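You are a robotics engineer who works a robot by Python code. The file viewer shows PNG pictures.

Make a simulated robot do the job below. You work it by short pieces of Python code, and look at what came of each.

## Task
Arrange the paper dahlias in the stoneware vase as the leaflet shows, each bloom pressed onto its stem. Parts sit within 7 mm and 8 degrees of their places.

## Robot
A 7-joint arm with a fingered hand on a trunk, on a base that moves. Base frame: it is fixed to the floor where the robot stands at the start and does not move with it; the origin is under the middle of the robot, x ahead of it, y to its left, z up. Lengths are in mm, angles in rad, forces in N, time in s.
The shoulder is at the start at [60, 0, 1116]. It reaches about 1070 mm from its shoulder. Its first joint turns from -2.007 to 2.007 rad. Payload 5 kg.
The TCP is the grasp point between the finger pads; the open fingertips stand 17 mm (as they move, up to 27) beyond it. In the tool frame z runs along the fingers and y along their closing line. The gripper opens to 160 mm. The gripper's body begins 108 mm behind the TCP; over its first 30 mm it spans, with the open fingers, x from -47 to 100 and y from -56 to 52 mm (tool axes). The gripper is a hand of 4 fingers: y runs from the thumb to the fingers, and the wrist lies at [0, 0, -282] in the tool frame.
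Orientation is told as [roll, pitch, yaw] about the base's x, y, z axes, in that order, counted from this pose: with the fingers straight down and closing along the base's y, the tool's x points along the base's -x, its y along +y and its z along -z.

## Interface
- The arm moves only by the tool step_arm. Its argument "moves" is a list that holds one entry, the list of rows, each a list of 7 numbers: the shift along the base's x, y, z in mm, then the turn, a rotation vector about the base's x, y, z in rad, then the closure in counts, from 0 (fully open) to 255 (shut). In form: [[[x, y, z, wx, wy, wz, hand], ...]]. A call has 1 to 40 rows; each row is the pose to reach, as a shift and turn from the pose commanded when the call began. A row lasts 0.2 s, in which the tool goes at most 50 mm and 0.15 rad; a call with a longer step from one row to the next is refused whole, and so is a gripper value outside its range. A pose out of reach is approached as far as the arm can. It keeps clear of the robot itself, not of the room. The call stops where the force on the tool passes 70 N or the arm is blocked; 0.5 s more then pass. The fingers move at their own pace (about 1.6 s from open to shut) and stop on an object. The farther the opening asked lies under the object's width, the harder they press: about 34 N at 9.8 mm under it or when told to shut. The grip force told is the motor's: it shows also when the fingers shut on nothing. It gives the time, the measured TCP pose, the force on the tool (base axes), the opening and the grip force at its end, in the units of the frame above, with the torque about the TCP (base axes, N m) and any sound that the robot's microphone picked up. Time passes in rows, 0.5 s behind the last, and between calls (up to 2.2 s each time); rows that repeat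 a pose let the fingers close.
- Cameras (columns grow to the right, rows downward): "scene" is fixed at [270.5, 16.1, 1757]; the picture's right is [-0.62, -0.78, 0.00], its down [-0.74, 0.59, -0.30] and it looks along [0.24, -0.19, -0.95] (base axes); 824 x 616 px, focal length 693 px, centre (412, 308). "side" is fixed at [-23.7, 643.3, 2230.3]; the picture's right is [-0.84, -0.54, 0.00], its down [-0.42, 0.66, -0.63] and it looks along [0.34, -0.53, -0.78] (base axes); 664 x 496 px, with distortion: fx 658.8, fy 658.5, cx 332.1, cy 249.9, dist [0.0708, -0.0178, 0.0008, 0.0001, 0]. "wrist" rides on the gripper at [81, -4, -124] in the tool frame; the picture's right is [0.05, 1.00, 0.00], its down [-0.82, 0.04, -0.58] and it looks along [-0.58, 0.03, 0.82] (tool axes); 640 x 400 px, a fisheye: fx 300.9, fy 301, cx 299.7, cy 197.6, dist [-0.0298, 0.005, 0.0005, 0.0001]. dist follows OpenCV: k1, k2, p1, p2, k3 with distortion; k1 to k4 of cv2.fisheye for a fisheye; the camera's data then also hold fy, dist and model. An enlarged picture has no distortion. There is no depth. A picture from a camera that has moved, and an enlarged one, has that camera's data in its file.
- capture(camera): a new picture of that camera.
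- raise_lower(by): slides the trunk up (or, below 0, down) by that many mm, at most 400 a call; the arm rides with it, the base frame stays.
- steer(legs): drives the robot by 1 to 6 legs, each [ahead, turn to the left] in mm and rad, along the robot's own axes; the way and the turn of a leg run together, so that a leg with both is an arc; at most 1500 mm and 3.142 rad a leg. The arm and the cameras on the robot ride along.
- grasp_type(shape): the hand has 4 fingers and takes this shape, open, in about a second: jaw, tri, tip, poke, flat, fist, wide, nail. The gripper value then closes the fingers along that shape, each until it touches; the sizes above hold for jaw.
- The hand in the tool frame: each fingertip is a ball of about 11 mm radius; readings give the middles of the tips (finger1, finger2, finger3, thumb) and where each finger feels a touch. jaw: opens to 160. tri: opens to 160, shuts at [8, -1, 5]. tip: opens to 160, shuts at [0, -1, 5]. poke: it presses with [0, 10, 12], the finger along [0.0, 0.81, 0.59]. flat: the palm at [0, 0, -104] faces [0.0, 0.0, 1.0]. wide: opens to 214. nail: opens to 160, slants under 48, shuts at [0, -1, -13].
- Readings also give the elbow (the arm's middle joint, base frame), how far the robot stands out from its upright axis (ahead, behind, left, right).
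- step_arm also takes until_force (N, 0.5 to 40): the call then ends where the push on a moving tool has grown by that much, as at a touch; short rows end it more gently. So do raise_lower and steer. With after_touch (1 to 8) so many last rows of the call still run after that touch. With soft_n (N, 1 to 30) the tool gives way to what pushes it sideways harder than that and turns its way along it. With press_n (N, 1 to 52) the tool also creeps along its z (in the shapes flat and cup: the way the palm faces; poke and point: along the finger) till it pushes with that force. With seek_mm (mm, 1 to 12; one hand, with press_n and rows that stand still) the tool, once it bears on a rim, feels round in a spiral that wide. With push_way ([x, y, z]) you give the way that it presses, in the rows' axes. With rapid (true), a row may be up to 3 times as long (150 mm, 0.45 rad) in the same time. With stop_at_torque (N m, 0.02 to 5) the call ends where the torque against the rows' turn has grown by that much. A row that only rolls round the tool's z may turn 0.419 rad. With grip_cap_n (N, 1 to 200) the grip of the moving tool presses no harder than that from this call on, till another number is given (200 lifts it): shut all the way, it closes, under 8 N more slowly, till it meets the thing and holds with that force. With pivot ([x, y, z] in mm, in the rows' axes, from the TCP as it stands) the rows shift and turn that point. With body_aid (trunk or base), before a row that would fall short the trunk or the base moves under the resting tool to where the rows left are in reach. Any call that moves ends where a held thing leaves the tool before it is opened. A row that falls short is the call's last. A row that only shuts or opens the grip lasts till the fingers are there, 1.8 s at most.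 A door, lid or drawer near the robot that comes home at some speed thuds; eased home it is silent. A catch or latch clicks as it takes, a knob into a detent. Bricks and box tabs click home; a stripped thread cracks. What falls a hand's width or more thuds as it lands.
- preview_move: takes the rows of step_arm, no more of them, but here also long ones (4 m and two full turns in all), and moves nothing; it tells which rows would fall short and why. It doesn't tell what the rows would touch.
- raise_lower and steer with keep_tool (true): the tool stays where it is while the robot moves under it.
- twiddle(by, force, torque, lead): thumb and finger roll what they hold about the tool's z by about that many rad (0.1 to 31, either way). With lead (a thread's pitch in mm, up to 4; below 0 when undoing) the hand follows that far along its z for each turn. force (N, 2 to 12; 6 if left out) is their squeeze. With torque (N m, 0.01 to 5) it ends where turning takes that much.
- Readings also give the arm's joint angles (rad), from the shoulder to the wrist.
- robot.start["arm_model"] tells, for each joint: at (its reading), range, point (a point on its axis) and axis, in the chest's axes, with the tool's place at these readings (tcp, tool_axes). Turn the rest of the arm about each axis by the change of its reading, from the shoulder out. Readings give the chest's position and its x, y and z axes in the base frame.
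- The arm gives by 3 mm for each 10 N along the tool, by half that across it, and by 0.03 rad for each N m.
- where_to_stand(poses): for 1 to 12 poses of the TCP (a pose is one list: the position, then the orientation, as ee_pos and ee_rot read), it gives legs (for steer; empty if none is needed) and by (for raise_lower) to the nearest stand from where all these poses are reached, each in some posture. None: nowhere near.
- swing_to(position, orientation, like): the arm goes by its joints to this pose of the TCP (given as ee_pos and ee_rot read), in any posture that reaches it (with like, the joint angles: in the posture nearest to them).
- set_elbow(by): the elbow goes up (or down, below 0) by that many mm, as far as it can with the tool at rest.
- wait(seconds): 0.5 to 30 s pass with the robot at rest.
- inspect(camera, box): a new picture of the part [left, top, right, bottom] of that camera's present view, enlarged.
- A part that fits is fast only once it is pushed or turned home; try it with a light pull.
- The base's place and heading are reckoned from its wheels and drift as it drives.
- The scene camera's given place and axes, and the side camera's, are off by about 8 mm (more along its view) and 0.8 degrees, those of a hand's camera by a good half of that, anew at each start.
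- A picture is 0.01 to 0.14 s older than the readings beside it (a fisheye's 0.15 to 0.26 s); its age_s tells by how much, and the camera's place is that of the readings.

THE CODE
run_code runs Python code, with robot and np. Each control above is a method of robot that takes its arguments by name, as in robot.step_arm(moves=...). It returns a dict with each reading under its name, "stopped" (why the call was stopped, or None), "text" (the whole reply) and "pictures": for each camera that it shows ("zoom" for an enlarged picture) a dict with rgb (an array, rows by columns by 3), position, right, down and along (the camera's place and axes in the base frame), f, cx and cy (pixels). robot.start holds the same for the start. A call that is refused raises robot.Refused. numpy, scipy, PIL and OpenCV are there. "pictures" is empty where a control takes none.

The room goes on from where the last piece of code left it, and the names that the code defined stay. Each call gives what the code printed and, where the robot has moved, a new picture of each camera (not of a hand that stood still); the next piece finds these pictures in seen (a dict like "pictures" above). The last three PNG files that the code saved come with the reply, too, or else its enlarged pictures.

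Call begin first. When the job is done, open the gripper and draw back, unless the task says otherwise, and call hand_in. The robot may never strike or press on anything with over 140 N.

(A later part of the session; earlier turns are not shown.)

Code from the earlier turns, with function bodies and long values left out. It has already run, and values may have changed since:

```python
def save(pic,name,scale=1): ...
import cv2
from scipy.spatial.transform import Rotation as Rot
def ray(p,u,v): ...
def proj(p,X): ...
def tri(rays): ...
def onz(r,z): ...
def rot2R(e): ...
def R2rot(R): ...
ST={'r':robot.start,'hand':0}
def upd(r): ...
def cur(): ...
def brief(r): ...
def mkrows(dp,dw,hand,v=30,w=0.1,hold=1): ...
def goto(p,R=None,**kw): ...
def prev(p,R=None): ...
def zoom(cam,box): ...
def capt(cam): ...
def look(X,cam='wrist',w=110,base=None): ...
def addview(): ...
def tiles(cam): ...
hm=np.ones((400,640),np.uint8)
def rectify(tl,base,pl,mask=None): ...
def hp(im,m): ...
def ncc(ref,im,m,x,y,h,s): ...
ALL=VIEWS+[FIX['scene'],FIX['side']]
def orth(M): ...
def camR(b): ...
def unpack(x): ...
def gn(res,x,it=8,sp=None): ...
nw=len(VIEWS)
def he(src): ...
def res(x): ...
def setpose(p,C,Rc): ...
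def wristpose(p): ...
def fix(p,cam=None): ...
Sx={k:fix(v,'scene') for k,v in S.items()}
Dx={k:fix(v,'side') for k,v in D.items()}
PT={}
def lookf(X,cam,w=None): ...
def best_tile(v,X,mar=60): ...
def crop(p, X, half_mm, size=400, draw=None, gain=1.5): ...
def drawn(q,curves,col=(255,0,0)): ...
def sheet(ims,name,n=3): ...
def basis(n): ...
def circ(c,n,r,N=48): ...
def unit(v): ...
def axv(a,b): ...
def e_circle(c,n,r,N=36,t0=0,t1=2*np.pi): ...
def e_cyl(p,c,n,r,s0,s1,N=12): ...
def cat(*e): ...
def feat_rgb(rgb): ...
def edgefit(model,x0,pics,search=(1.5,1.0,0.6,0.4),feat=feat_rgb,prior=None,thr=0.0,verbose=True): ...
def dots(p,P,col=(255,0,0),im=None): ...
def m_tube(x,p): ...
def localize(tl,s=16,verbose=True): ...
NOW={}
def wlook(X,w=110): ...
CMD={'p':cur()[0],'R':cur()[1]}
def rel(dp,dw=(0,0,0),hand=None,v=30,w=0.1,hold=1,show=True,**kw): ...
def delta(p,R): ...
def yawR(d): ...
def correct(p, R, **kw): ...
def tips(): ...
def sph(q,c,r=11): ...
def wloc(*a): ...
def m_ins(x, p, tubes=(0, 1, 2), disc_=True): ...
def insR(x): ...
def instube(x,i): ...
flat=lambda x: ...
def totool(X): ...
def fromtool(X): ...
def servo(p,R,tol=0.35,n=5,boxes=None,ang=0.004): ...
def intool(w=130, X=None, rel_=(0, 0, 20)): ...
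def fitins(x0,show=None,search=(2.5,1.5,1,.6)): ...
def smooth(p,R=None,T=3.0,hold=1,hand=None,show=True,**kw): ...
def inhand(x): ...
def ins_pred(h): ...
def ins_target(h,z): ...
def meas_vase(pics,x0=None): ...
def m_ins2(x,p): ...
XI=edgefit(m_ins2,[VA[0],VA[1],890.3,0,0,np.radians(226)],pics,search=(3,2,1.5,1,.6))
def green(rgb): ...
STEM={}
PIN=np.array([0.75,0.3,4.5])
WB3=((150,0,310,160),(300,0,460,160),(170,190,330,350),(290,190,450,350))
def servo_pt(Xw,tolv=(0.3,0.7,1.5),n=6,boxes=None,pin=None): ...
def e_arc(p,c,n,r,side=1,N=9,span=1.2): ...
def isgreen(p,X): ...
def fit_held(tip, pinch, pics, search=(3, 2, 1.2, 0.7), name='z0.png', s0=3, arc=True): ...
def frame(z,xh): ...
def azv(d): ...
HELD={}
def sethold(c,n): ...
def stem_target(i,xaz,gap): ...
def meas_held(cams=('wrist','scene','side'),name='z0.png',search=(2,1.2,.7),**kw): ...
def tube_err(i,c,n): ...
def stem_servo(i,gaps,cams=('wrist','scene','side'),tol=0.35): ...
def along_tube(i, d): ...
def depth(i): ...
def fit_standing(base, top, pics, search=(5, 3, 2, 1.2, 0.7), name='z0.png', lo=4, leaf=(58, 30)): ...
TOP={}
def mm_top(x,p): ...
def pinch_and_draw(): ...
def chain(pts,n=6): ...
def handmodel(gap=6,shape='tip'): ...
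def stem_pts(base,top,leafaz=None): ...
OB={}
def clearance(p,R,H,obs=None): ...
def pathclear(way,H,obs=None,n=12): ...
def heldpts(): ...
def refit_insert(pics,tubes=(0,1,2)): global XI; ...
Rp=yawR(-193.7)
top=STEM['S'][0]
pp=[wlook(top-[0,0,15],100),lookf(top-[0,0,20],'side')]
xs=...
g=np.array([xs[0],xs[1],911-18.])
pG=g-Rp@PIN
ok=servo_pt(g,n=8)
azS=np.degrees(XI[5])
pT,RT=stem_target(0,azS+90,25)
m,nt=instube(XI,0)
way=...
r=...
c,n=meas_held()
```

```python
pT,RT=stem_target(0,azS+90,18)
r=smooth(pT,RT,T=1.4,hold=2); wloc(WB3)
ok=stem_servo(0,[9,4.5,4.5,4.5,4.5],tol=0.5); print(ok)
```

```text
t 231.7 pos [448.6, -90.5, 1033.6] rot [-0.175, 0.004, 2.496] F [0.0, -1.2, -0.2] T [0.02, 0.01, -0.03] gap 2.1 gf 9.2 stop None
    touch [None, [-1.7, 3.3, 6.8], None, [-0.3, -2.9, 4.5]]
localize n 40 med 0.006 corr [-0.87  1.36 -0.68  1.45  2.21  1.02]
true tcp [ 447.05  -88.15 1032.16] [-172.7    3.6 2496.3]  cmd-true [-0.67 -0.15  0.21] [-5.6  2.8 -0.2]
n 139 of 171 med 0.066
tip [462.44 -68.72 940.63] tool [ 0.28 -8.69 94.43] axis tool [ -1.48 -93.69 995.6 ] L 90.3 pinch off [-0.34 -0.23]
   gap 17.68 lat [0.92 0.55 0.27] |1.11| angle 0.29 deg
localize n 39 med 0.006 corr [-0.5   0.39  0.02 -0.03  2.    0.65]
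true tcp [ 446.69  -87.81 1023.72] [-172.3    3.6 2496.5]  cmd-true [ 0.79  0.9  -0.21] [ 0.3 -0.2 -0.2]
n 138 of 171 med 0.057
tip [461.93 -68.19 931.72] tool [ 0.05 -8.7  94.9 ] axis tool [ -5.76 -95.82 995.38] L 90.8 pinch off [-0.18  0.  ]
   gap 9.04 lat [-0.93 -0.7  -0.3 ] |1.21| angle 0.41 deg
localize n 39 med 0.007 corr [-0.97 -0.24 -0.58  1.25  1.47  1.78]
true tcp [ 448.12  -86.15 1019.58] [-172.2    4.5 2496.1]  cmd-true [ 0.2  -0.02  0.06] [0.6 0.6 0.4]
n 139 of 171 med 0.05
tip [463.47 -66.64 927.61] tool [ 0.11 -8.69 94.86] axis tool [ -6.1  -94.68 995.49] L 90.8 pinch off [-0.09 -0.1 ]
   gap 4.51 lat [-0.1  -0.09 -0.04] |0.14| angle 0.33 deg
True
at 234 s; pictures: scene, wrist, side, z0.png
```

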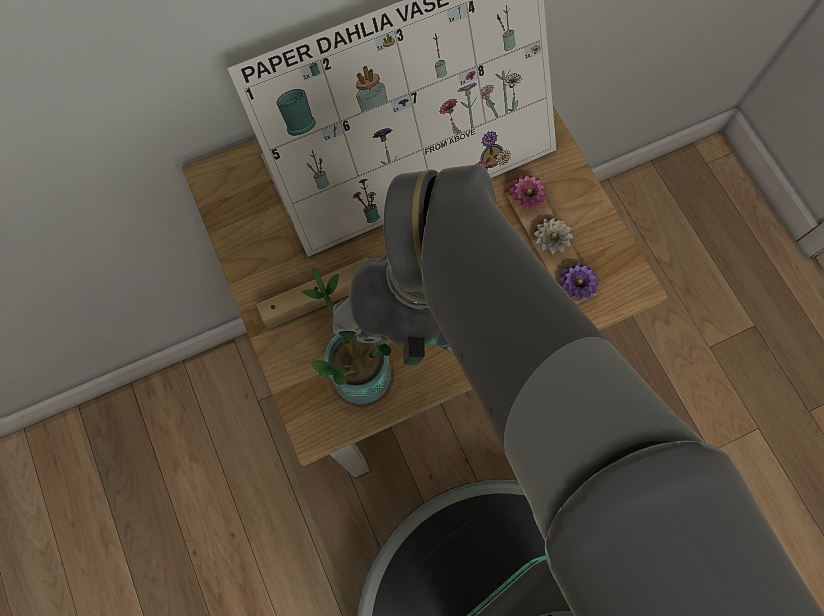

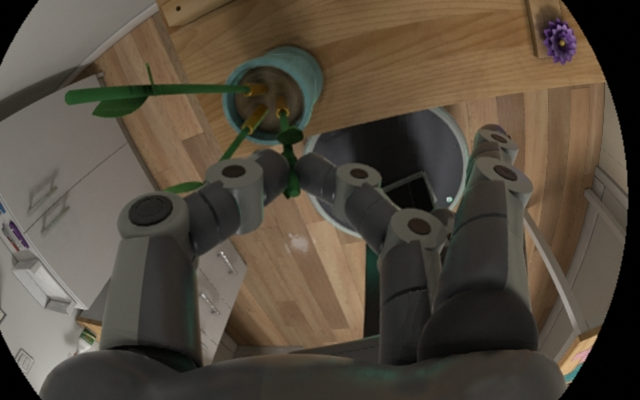

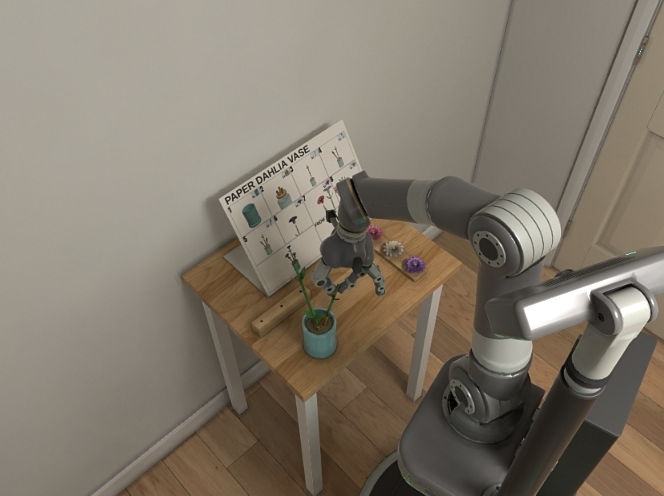

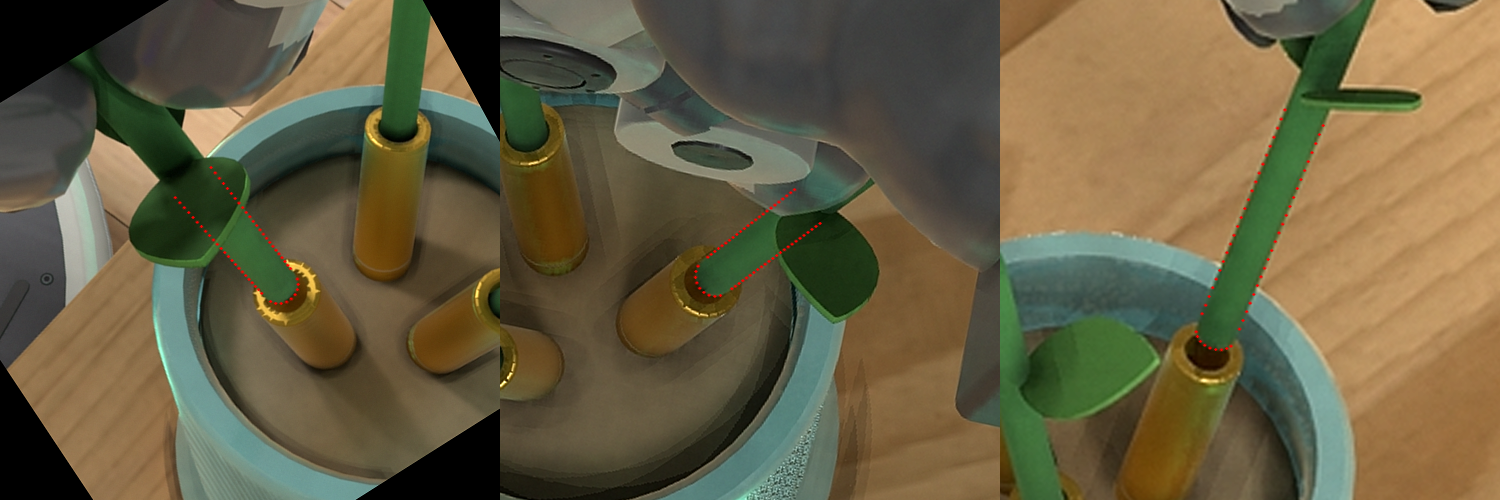

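```python
m,nt=instube(XI,0)
r=rel(-11*nt,v=1,hold=1,until_force=3)
wloc(WB3); print('depth',depth(0))
if not r['stopped']:
    r=rel(along_tube(0,30),v=1.5,hold=1,until_force=4)
    wloc(WB3); print('depth',depth(0))
pp=[wlook(m+nt*25,120),lookf(m+nt*50,'side')]
sheet([drawn(q,[np.array([m,fromtool([.75,0,4.5])]),circ(m,nt,5.4)]) for q in [pp[0],crop(pp[1],m+nt*50,85,640)]],'z0.png',2)
```

```text
t 236.5 pos [451.7, -83.4, 1009.4] rot [-0.175, 0.004, 2.496] F [-0.5, 0.2, 0.9] T [-0.04, -0.01, -0.03] gap 2.2 gf 8.8 stop None
    touch [None, [-1.6, 2.6, 6.2], None, [0.3, -3.3, 4.1]]
localize n 37 med 0.008 corr [-0.37  0.65 -0.07 -0.4   1.12  0.89]
true tcp [ 450.26  -83.58 1008.34] [-172.7    3.3 2496. ]  cmd-true [-0.42 -0.3   0.61] [-1.  -0.6  0.1]
depth 7.203056559708123
t 241.1 pos [455.0, -78.3, 984.3] rot [-0.177, 0.004, 2.496] F [0.1, -0.5, 2.0] T [-0.01, 0.01, -0.01] gap 3.1 gf 9.2 stop stopped in row 20: the force on the tool changed by as much as was asked; the commanded pose now lies on the row's line, as far along as the tool got
    touch [None, [-0.8, 2.6, 5.3], None, [0.2, -3.0, 4.7]]
localize n 36 med 0.006 corr [-0.21  0.3   0.65  0.35  1.28  1.5 ]
true tcp [454.45 -78.   985.04] [-172.7    4.4 2496.1]  cmd-true [ 0.55 -0.3  -0.74] [ 3.6 -2.3 -0. ]
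depth 31.51843270440133
at 241 s; pictures: scene, wrist, side, z0.png
```

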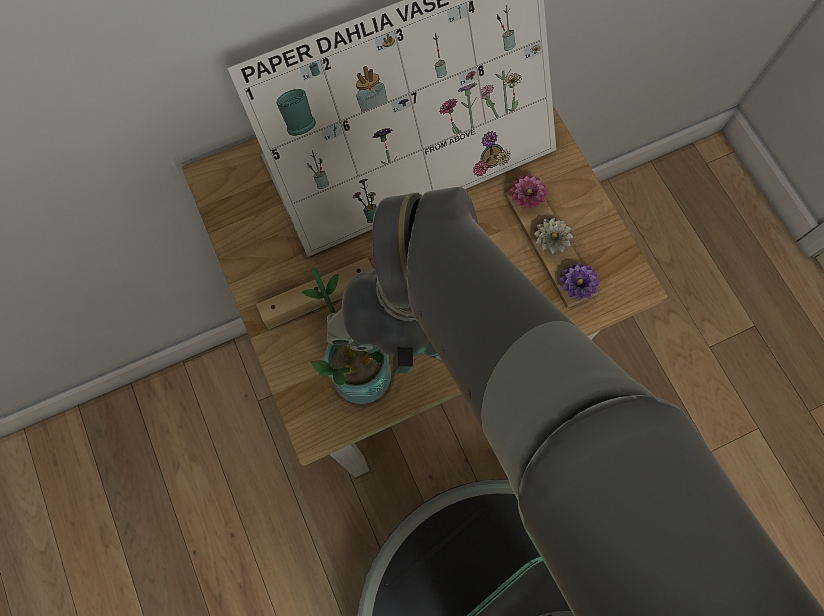

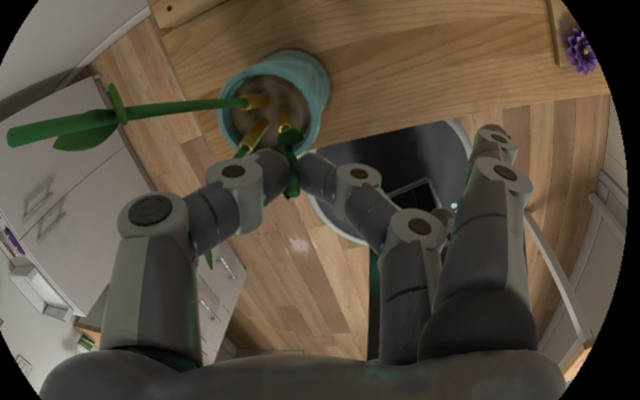

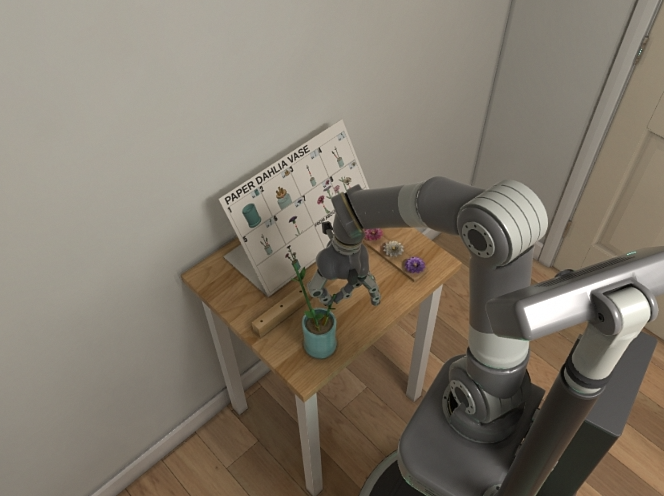

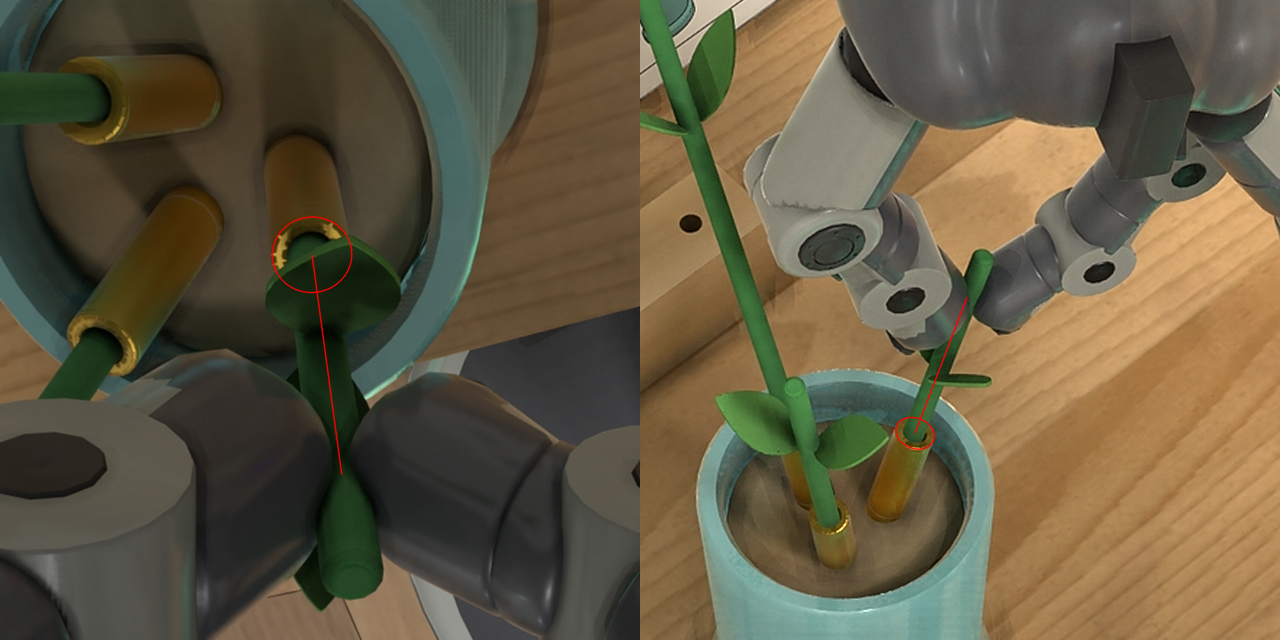

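```python
r=rel(-2.5*nt,v=0.7,hold=2,until_force=7); print(r.get('mean force'))
r=rel(2.0*nt,hand=220,hold=2,v=2)
r=rel(55*nt,v=8,hold=1)
OB['S']=stem_pts(m,m+78*unit(nt+0.028*azv(azS)))
r=smooth([430,-230,1060],T=2)
r=smooth([420,-300,1040],yawR(-120),T=2.4,hand=150)
Rl=Rot.from_rotvec(azv(-40+90)*-0.35).as_matrix()@yawR(-40)
print(np.degrees(R2rot(Rl)),Rl[:,2])
r=smooth([400,-290,980],yawR(-40),T=2.4)
prev([390,-280,870],Rl)
r=smooth([390,-280,870],Rl,T=2.4,hold=2)
wloc(WB3)
BL={'pink':PT['pink'],'white':PT['white'],'purple':2*PT['white']-PT['pink']}
save(NOW['base'],'z0.png')
```

```text
t 242.4 pos [456.3, -78.3, 984.0] rot [-0.177, 0.006, 2.496] F [-0.8, -1.3, 5.4] T [0.0, 0.06, 0.02] gap 3.4 gf 8.6 stop None
    touch [None, [-0.7, 2.6, 5.2], None, [0.1, -2.2, 3.5]]
[-0.65, -1.02, 5.21]
t 243.5 pos [454.5, -78.1, 984.3] rot [-0.175, 0.004, 2.496] F [-0.3, 0.2, -0.4] T [-0.01, -0.03, 0.01] gap 21.3 gf 0.0 stop None
t 245.4 pos [445.6, -91.2, 1038.7] rot [-0.177, 0.004, 2.496] F [0.1, 0.5, 0.2] T [0.01, 0.01, -0.02] gap 21.2 gf 0.0 stop None
t 248.0 pos [431.1, -231.1, 1058.8] rot [-0.177, 0.004, 2.496] F [-0.5, -0.1, 0.9] T [0.0, 0.0, -0.02] gap 21.2 gf 0.1 stop None
t 252.1 pos [421.0, -300.4, 1040.4] rot [0.0, 0.005, -2.097] F [-0.7, 0.5, -0.6] T [0.01, 0.0, 0.0] gap 64.1 gf 0.1 stop None
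[  0.   -20.05 -40.  ] [ 0.26 -0.22 -0.94]
t 255.6 pos [402.3, -291.4, 979.4] rot [0.006, 0.0, -0.701] F [0.3, -0.6, 0.2] T [0.0, 0.0, 0.03] gap 64.1 gf 0.0 stop None
every row is in reach
fingertips at the last pose, as now bent (base frame): [[445.0, -167.0, 871.0], [420.0, -249.0, 864.0], [488.0, -201.0, 894.0], [363.0, -316.0, 865.0]]
t 258.5 pos [391.4, -280.5, 869.9] rot [0.005, -0.347, -0.701] F [-0.4, -0.2, 0.8] T [0.02, 0.0, 0.0] gap 64.1 gf 0.1 stop None
localize n 69 med 0.014 corr [ 0.16 -0.01 -0.12  1.02  0.87  2.31]
true tcp [ 391.52 -281.74  869.52] [   8.1 -346.1 -700.7]  cmd-true [-1.52  1.74  0.48] [-8.3  1.9 -0.2]
at 259 s; pictures: scene, wrist, side, z0.png
```

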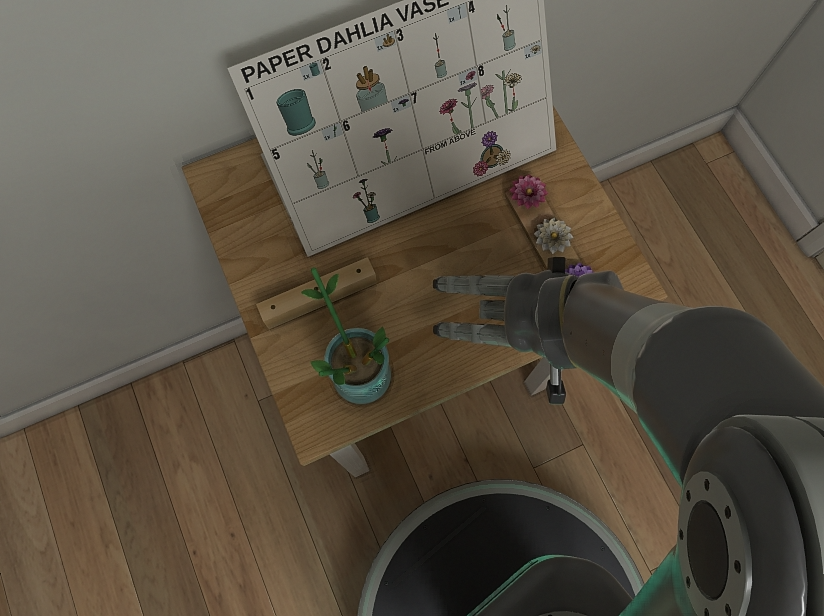

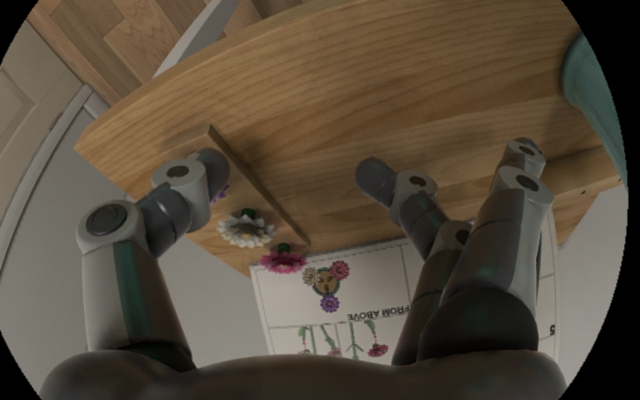

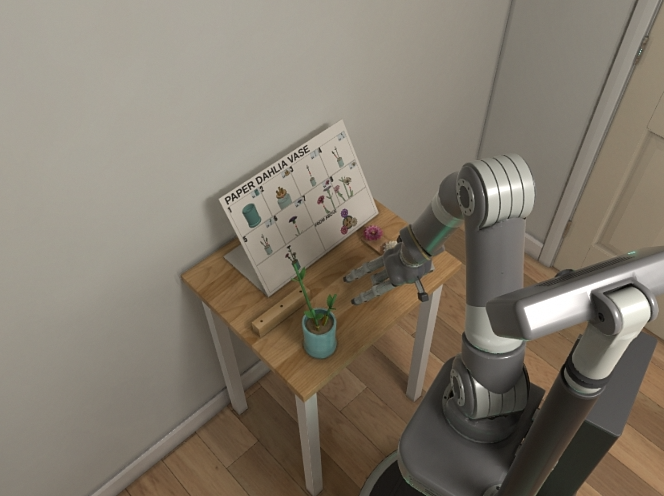

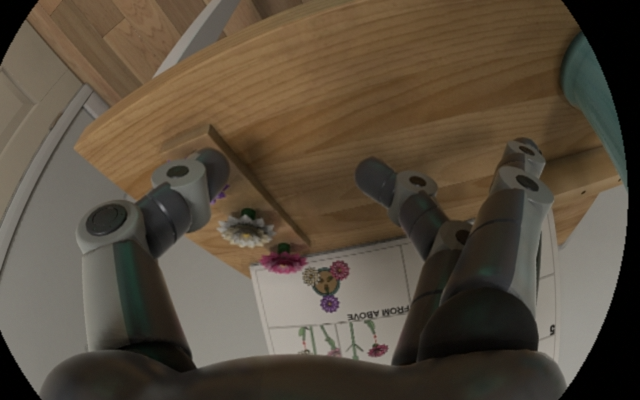

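```python
LOW={k:wlook(BL[k]-[0,0,8],90) for k in('pink','white')}
def yellow_c(p,X,rad=7):
    q=crop(p,X,rad,140,gain=1.0); a=q['rgb'].astype(float)+2
    mk=((a[...,0]/a[...,2]>2.3)&(a[...,1]/a[...,2]>1.8)).astype(np.uint8)
    n,lab,st,ce=cv2.connectedComponentsWithStats(mk)
    if n<2: return None
    j=1+st[1:,4].argmax(); return ray(q,ce[j][0]+.5,ce[j][1]+.5),st[j,4]/100
BT={}
for k in BL:
    rs=[];BT[k]=[]
    for vi,v in enumerate(ALL):
        t=best_tile(v,BL[k],50)
        if t is None: continue
        if vi<nw:
            u=proj(v['fb'],BL[k])[0].astype(int)
            if not hm[max(0,u[1]-25):u[1]+25,max(0,u[0]-25):u[0]+25].all(): continue
        BT[k].append(t); y=yellow_c(t,BL[k])
        if y and y[1]>15: rs.append(y[0])
    X,e=tri(rs); BL[k]=X; print(k,X,e)
ims=[]
for k in('pink','white'):
    q=crop(LOW[k],BL[k]-[0,0,10],36,720); im=drawn(q,[np.array([[*BL[k][:2],801],[*BL[k][:2],845]])]+[circ([*BL[k][:2],z],[0,0,1],7) for z in(811,)]); ims.append(im)
    print(np.degrees(np.arcsin(-q['along'][2])))
sheet(ims,'z0.png',2)
```

```text
pink [ 536.79 -409.69  837.5 ] [0.3, 0.3, 0.4, 0.3, 0.5, 0.2]
white [ 460.81 -390.7   837.13] [0.1, 0.5, 0.3, 0.4, 0.5, 0.1, 0.6, 0.7, 0.4]
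purple [ 385.55 -372.14  836.67] [0.1, 0.1, 0.1, 0.2, 0.3, 0.2]
23.625016423678925
29.236097836995572
at 259 s; pictures: z0.png
```

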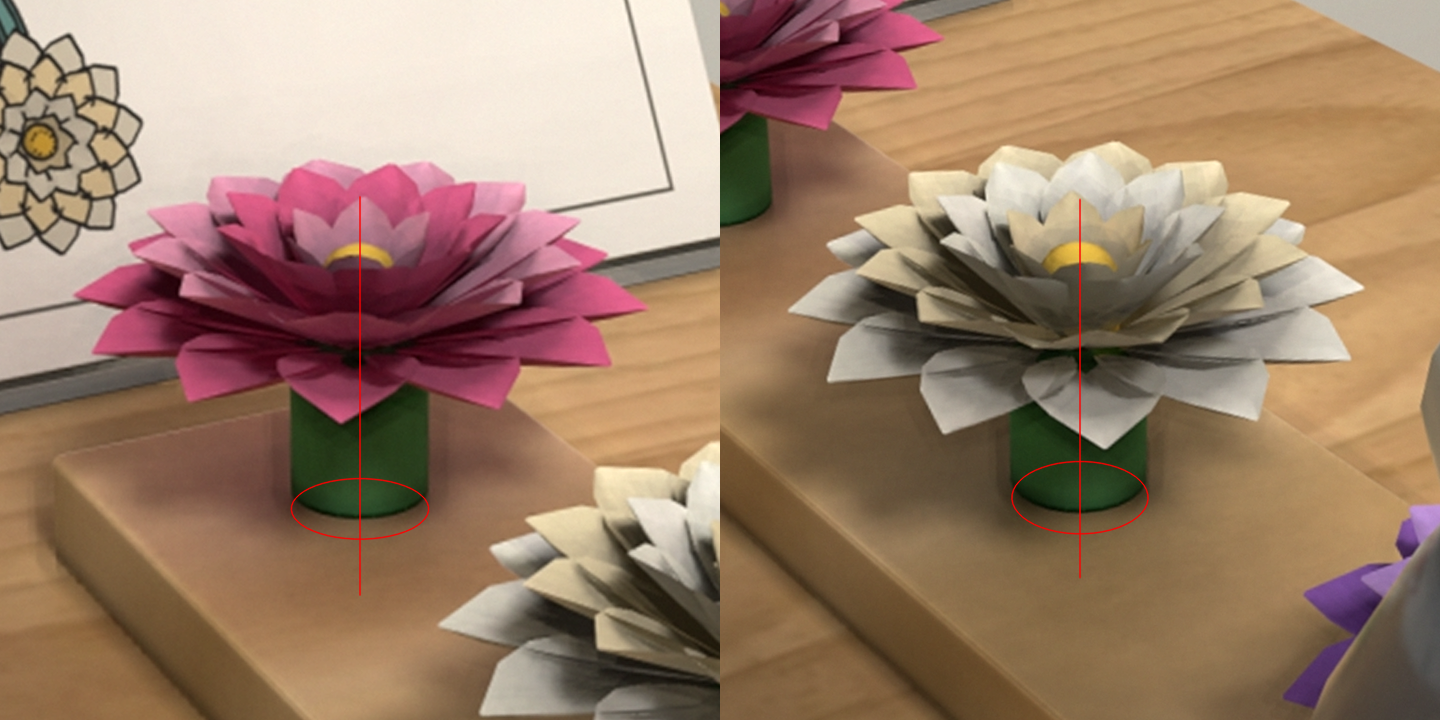

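```python
def blR(x): return Rot.from_rotvec([-x[4],x[3],0]).as_matrix()@Rot.from_rotvec([0,0,x[5]]).as_matrix()
def petal_edges(g,off,N=12):
    R1,z1,Rs,w,zs=g; P=[];T=[]
    for i in range(N):
        a=off+i*2*np.pi/N; e=np.array([np.cos(a),np.sin(a),0]); t=np.array([-e[1],e[0],0])
        A=R1*e+[0,0,z1]
        for s in(1,-1):
            B=Rs*e+s*w*t+[0,0,zs]
            for k in(.2,.45,.7): P.append(A+(B-A)*k); T.append(unit(B-A))
    return np.array(P),np.array(T)
def m_bloom_g(x,G,rings=(0,1)):
    P,T=cat(*[petal_edges(G[5*j:5*j+5],j*np.pi/12) for j in rings]); Rm=blR(x); return x[:3]+P@Rm.T,T@Rm.T
G0=np.array([29,19,24.5,4.7,18.5, 22.5,25,19,4,23.])
k='white'; x0=np.array([*BL[k][:2],813.2,0,0,np.radians(16.3)])
pics=BT[k]+[LOW[k]]
sheet([dots(q,m_bloom_g(x0,G0)[0]) for q in [crop(t,BL[k]-[0,0,5],33,480,gain=1.2) for t in pics]],'z0.png',4)
```

```text
at 259 s; pictures: z0.png
```

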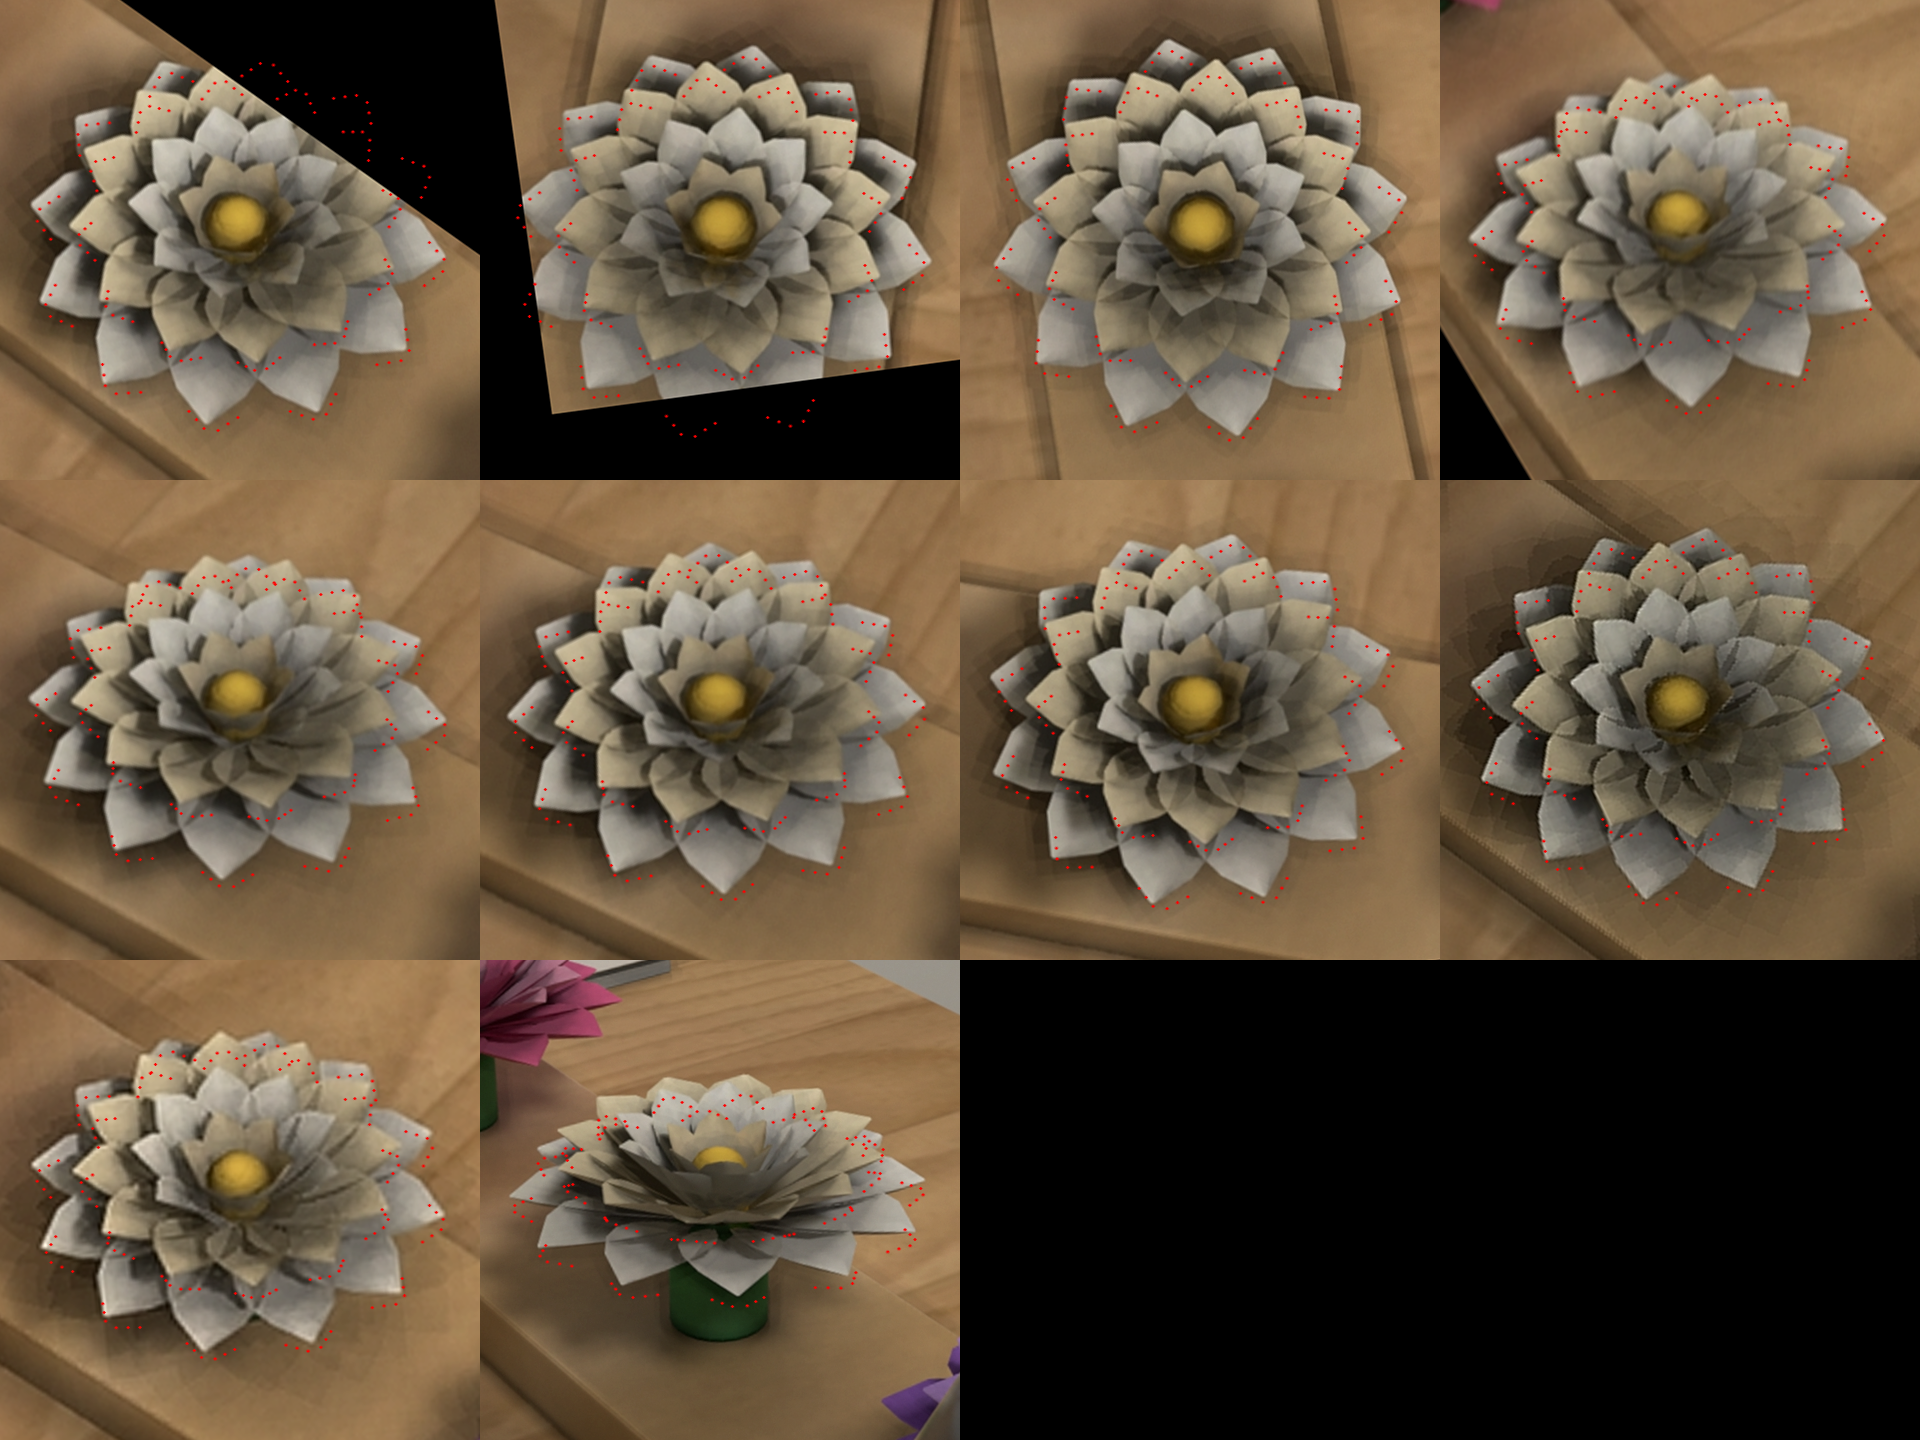

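```python
G1=np.array([29,21,24.5,4.5,20.3, 23.2,27.5,19.5,4,25.])
pw_=BT['white'][1:]
def mG(y,p): return m_bloom_g(np.array([y[0],y[1],813.2,0,0,y[2]]),np.r_[y[3:6],4.5,y[6],y[7:10],4.0,y[10]])
y=edgefit(mG,[*x0[:2],x0[5],29,21,24.5,20.3,23.2,27.5,19.5,25],pw_,search=(1.5,1,.7,.5,.4)); print(y)
GB=np.r_[y[3:6],4.5,y[6],y[7:10],4.0,y[10]]
def m_bloom(x,p): return m_bloom_g(x,GB)
BX={}
for k in BL:
    x_=edgefit(m_bloom,[*BL[k][:2],813.2,0,0,y[2]],BT[k],search=(1.5,1,.7,.5)); BX[k]=x_; print(k,x_[:3],np.degrees(x_[3:]))
ims=[dots(q,m_bloom(BX['white'],q)[0]) for q in [crop(t,BL['white']-[0,0,5],33,480,gain=1.2) for t in (pics[2],pics[5],pics[8],LOW['white'])]]
ims+=[dots(q,m_bloom(BX['purple'],q)[0]) for q in [crop(t,BL['purple']-[0,0,5],33,480,gain=1.5) for t in BT['purple'][-2:]]]
ims+=[dots(q,m_bloom(BX['pink'],q)[0]) for q in [crop(t,BL['pink']-[0,0,5],33,480,gain=1.5) for t in (BT['pink'][-2],LOW['pink'])]]
sheet(ims,'z0.png',4)
```

```text
n 1102 of 1152 med 0.047
[ 461.49 -391.22    0.28   28.9    20.28   24.82   21.55   22.77   27.32   18.96   27.18]
n 837 of 864 med 0.049
pink [ 537.25 -409.99  813.26] [-0.08  0.04 16.04]
n 1211 of 1296 med 0.049
white [ 461.48 -391.24  813.2 ] [ 0.06  0.03 16.02]
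n 775 of 864 med 0.05
purple [ 385.74 -372.5   813.19] [ 0.06  0.18 16.03]
at 259 s; pictures: z0.png
```

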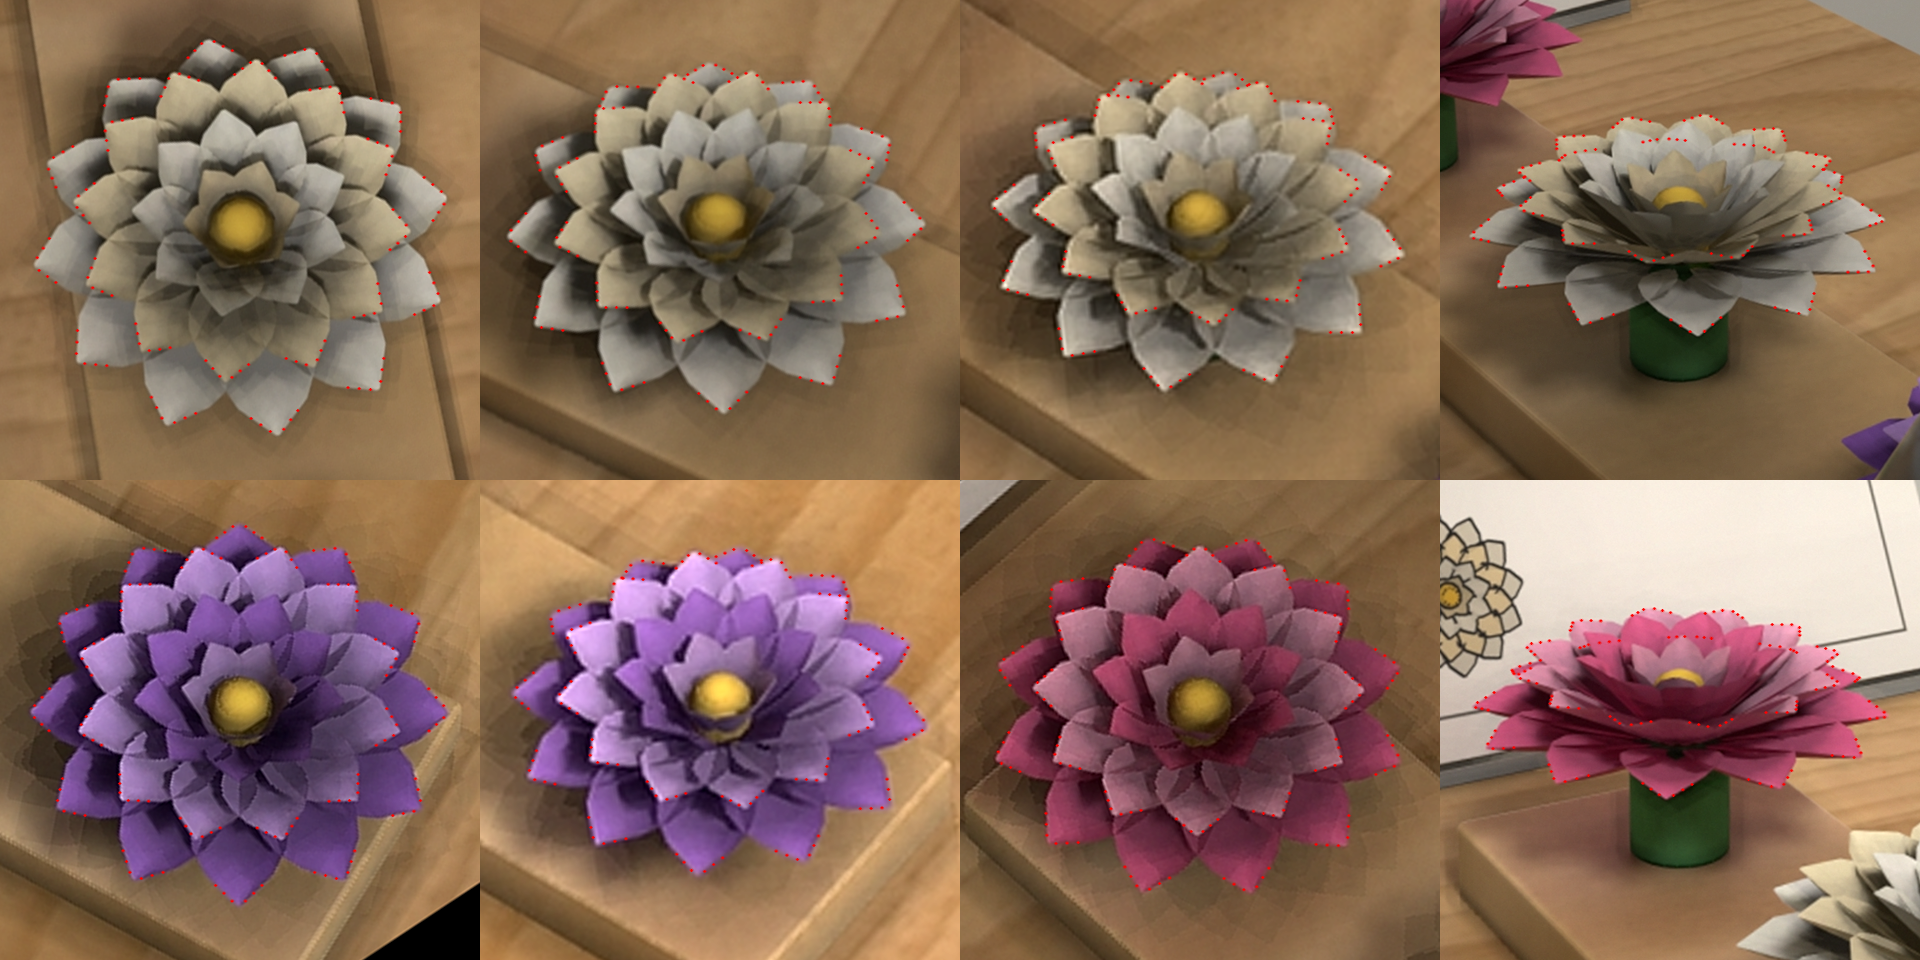

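```python
SI={'L':(1,157.2),'M':(2,117.2),'S':(0,77.2)}
def meas_top(k,pics=None,name=None,search=(4,2.5,1.2,.7),init=None):
    i,L=SI[k]; m,nt=instube(XI,i); out=unit(nt*[1,1,0])
    t0=init if init is not None else (TOP[k][0] if k in TOP else m+L*unit(nt+0.028*out))
    pics=pics or [lookf(t0-nt*15,'scene'),lookf(t0-nt*15,'side')]
    def mm(x,p):
        n=unit(x[:3]-m); return cat(e_cyl(p,x[:3],n,2.93,-26,-1,16),e_arc(p,x[:3],n,2.93,-1,13))
    xt=edgefit(mm,t0,pics,search=search,feat=green,thr=0.06,prior=lambda x:np.array([(np.linalg.norm(x-m)-L)*0.3]))
    n=unit(xt-m); print(k,xt,'L',np.linalg.norm(xt-m).round(2),'tilt',np.degrees(np.arccos(n[2])).round(2),'az',np.degrees(np.arctan2(n[1],n[0])).round(1),'off',xt-m-nt*((xt-m)@nt))
    TOP[k]=(xt,n); OB[k]=stem_pts(m,xt+n)
    return [dots(q,mm(xt,q)[0]) for q in [crop(t,xt-n*10,25,400) for t in pics]]
refit_insert([lookf(XI[:3]+[0,0,20],'scene'),lookf(XI[:3]+[0,0,20],'side')])
ims=[]
for k in'LMS': ims+=meas_top(k)
sheet(ims[::2]+ims[1::2],'z0.png',3)
r=smooth([390,-300,950],yawR(-14),T=2.2)
r=upd(robot.grasp_type(shape='jaw')); ST['hand']=0
Rb=yawR(-14); PB=np.array([0.75,0.3,5.]); gb=BX['purple'][:3]+[0,0,22]
r=smooth(gb-Rb@PB+[0,0,40],Rb,T=2.2,hand=130,hold=3,grip_cap_n=200); print(r['fingertips'])
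WB4=((170,0,330,160),(330,0,490,120),(170,190,330,350),(290,190,450,350))
wloc(WB4)
```

```text
n 174 of 240 med 0.122
insert [476.83 -49.36 890.29] [ -0.01  -0.   232.82] shift [ 0.32  0.07 -0.25]
n 87 of 90 med 0.054
L [ 541.85  -58.26 1073.6 ] L 157.23 tilt 16.76 az -8.1 off [ 4.54 -1.27 -1.25]
n 78 of 90 med 0.07
M [ 455.65    0.53 1034.77] L 116.76 tilt 16.88 az 113.1 off [-1.58  3.34 -0.99]
n 85 of 90 med 0.055
S [450.34 -82.21 996.74] L 76.9 tilt 16.56 az -130.5 off [-2.19 -0.82 -0.53]
t 261.0 pos [387.4, -300.5, 949.1] rot [-0.005, -0.002, -0.246] F [0.5, -0.1, 0.0] T [-0.01, 0.0, 0.01] gap 64.1 gf 0.1 stop None
t 264.9 pos [384.8, -371.6, 881.0] rot [-0.005, -0.002, -0.246] F [-0.5, -0.4, 0.6] T [0.03, 0.02, -0.02] gap 77.6 gf 0.1 stop None
[[29.7, 48.9, 6.3], [0.3, 48.9, 6.2], [-29.7, 49.8, 5.4], [-0.1, -51.6, 4.5]]
localize n 35 med 0.01 corr [ 0.04 -0.66 -0.1  -0.68  0.98 -0.1 ]
true tcp [ 385.28 -372.71  880.08] [  -4.8   -3.2 -246. ]  cmd-true [ 1.12 -0.26  0.1 ] [5.4 2.  1.7]
at 265 s; pictures: scene, wrist, side, z0.png
```

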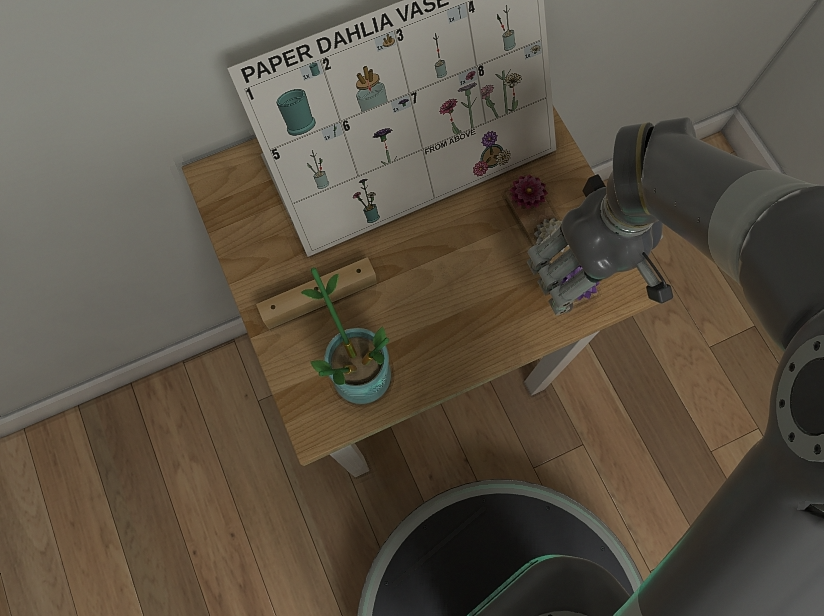

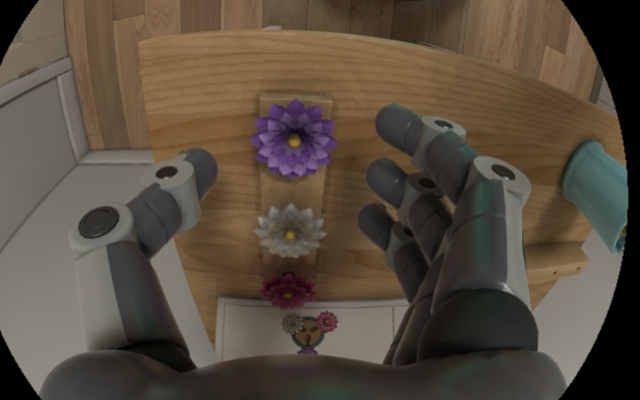

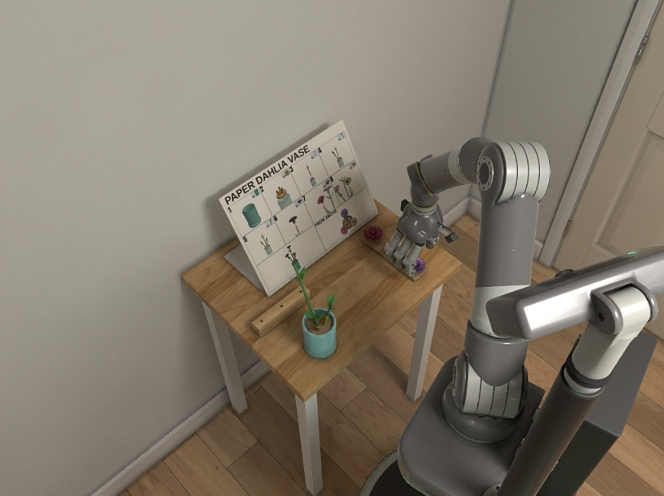

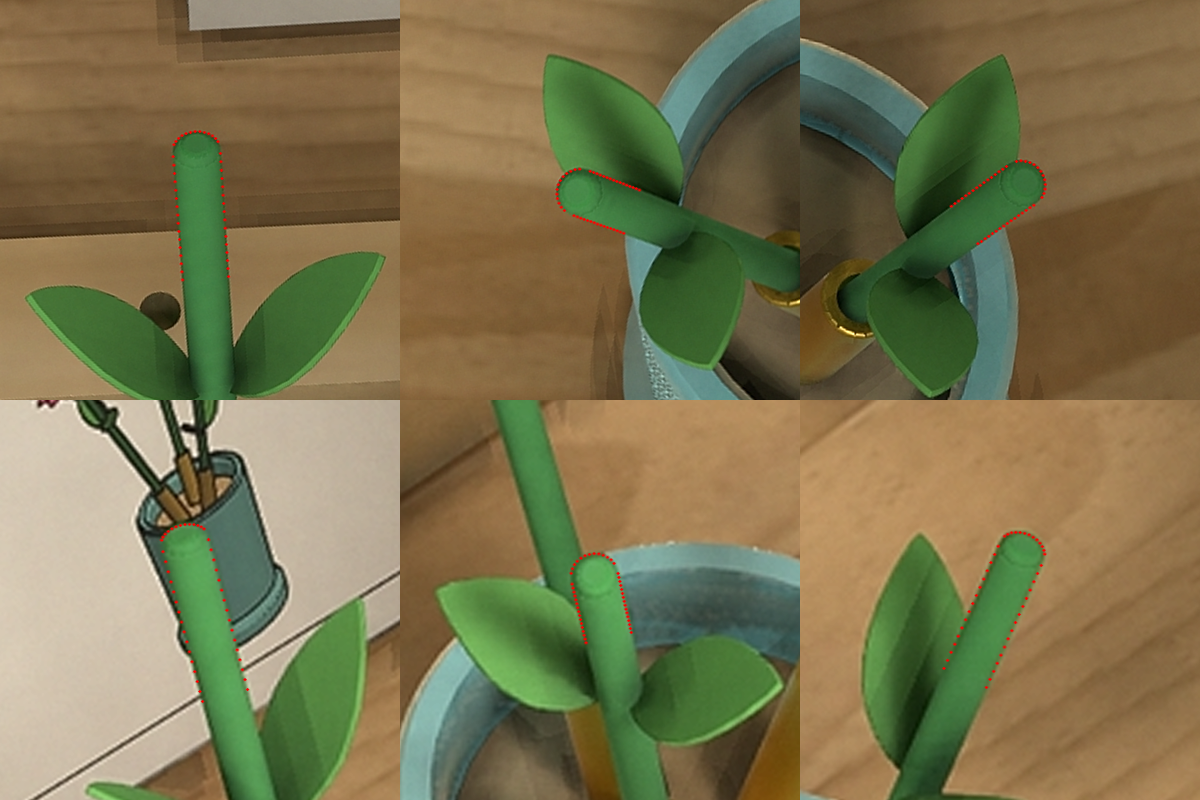

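```python
def hfor(gap): return int(round(255*(1-gap/160)))
r=smooth(gb-Rb@PB,Rb,T=1.6,hold=2)
servo_pt(gb,tolv=(0.6,0.7,1.0),boxes=WB4,pin=PB)
for gp in(66,60,56,52,48):
    r=rel([0,0,0],hand=hfor(gp),hold=2,grip_cap_n=4); print('   ',r['fingertips'])
    if r.get('touch') and any(t is not None for t in r['touch']): break
wloc(WB4)
def fit_bloom(x0,pics,search=(2,1.2,.8,.5),name='z0.png',half=40):
    x=edgefit(m_bloom,x0,pics,search=search); Rm=blR(x)
    print('bloom',x[:3],np.degrees(x[3:]),'socket(tool)',totool(x[:3])[0],'axis(tool) mrad',-Rm[:,2]@NOW['R']*1000)
    if name: sheet([dots(q,m_bloom(x,q)[0],im=drawn(q,[circ(x[:3],Rm[:,2],7)],(0,255,255))) for q in [crop(t,x[:3]+Rm[:,2]*18,half,600) for t in pics]],name,len(pics))
    return x
xb=fit_bloom(BX['purple'],[wlook(gb,170)])
```

```text
t 267.0 pos [385.8, -371.5, 840.4] rot [-0.002, 0.007, -0.248] F [-0.1, 0.7, -0.3] T [0.01, -0.01, -0.01] gap 77.6 gf 0.0 stop None
localize n 27 med 0.016 corr [-0.4  -0.64 -0.44 -0.47  1.32  0.75]
true tcp [ 386.59 -372.52  839.77] [   0.3    6.3 -246.6]  cmd-true [-0.19 -0.45  0.41] [-1.9 -6.   2.3]
   err(tool) [ 0.05 -0.48 -0.41]
t 268.2 pos [385.9, -371.6, 840.5] rot [-0.004, 0.007, -0.248] F [0.5, -0.9, 0.2] T [0.03, -0.04, -0.04] gap 65.0 gf 0.0 stop None
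    [[30.1, 43.1, 6.8], [0.4, 42.3, 5.9], [-30.2, 42.9, 6.0], [-0.3, -44.9, 3.8]]
t 269.2 pos [385.9, -371.6, 840.5] rot [-0.004, 0.007, -0.248] F [-0.9, -0.5, -0.7] T [-0.03, 0.02, 0.02] gap 59.8 gf 0.1 stop None
    [[30.1, 40.8, 7.7], [0.0, 41.8, 6.4], [-30.0, 40.9, 6.4], [0.4, -41.2, 3.8]]
t 270.2 pos [385.9, -371.5, 840.5] rot [-0.004, 0.007, -0.248] F [-0.7, -0.2, 0.2] T [-0.02, 0.0, -0.03] gap 56.2 gf 0.1 stop None
    [[29.7, 38.7, 7.0], [0.6, 39.0, 6.4], [-30.2, 39.4, 5.8], [-0.1, -41.3, 3.9]]
t 271.3 pos [385.8, -371.8, 840.8] rot [-0.004, 0.007, -0.248] F [0.4, -0.1, 0.9] T [0.0, 0.02, -0.04] gap 50.0 gf 1.0 stop None
    touch [None, [-0.2, 28.9, 8.8], None, [-0.5, -28.2, 8.1]]
    [[30.1, 35.4, 6.9], [0.0, 38.0, 7.1], [-30.0, 35.0, 5.8], [0.3, -38.0, 4.1]]
localize n 23 med 0.019 corr [-0.7  -0.68 -0.44 -1.27  1.71  0.74]
true tcp [ 386.41 -372.82  840.19] [  -0.4    5.3 -246.5]  cmd-true [ 0.18  0.3  -0.42] [ 1.   0.7 -0.2]
n 144 of 144 med 0.016
bloom [ 385.8  -371.8   813.29] [ 0.13  0.42 16.11] socket(tool) [ 0.7   0.85 26.9 ] axis(tool) mrad [ -4.83  -7.3  999.96]
at 271 s; pictures: scene, wrist, side, z0.png
```

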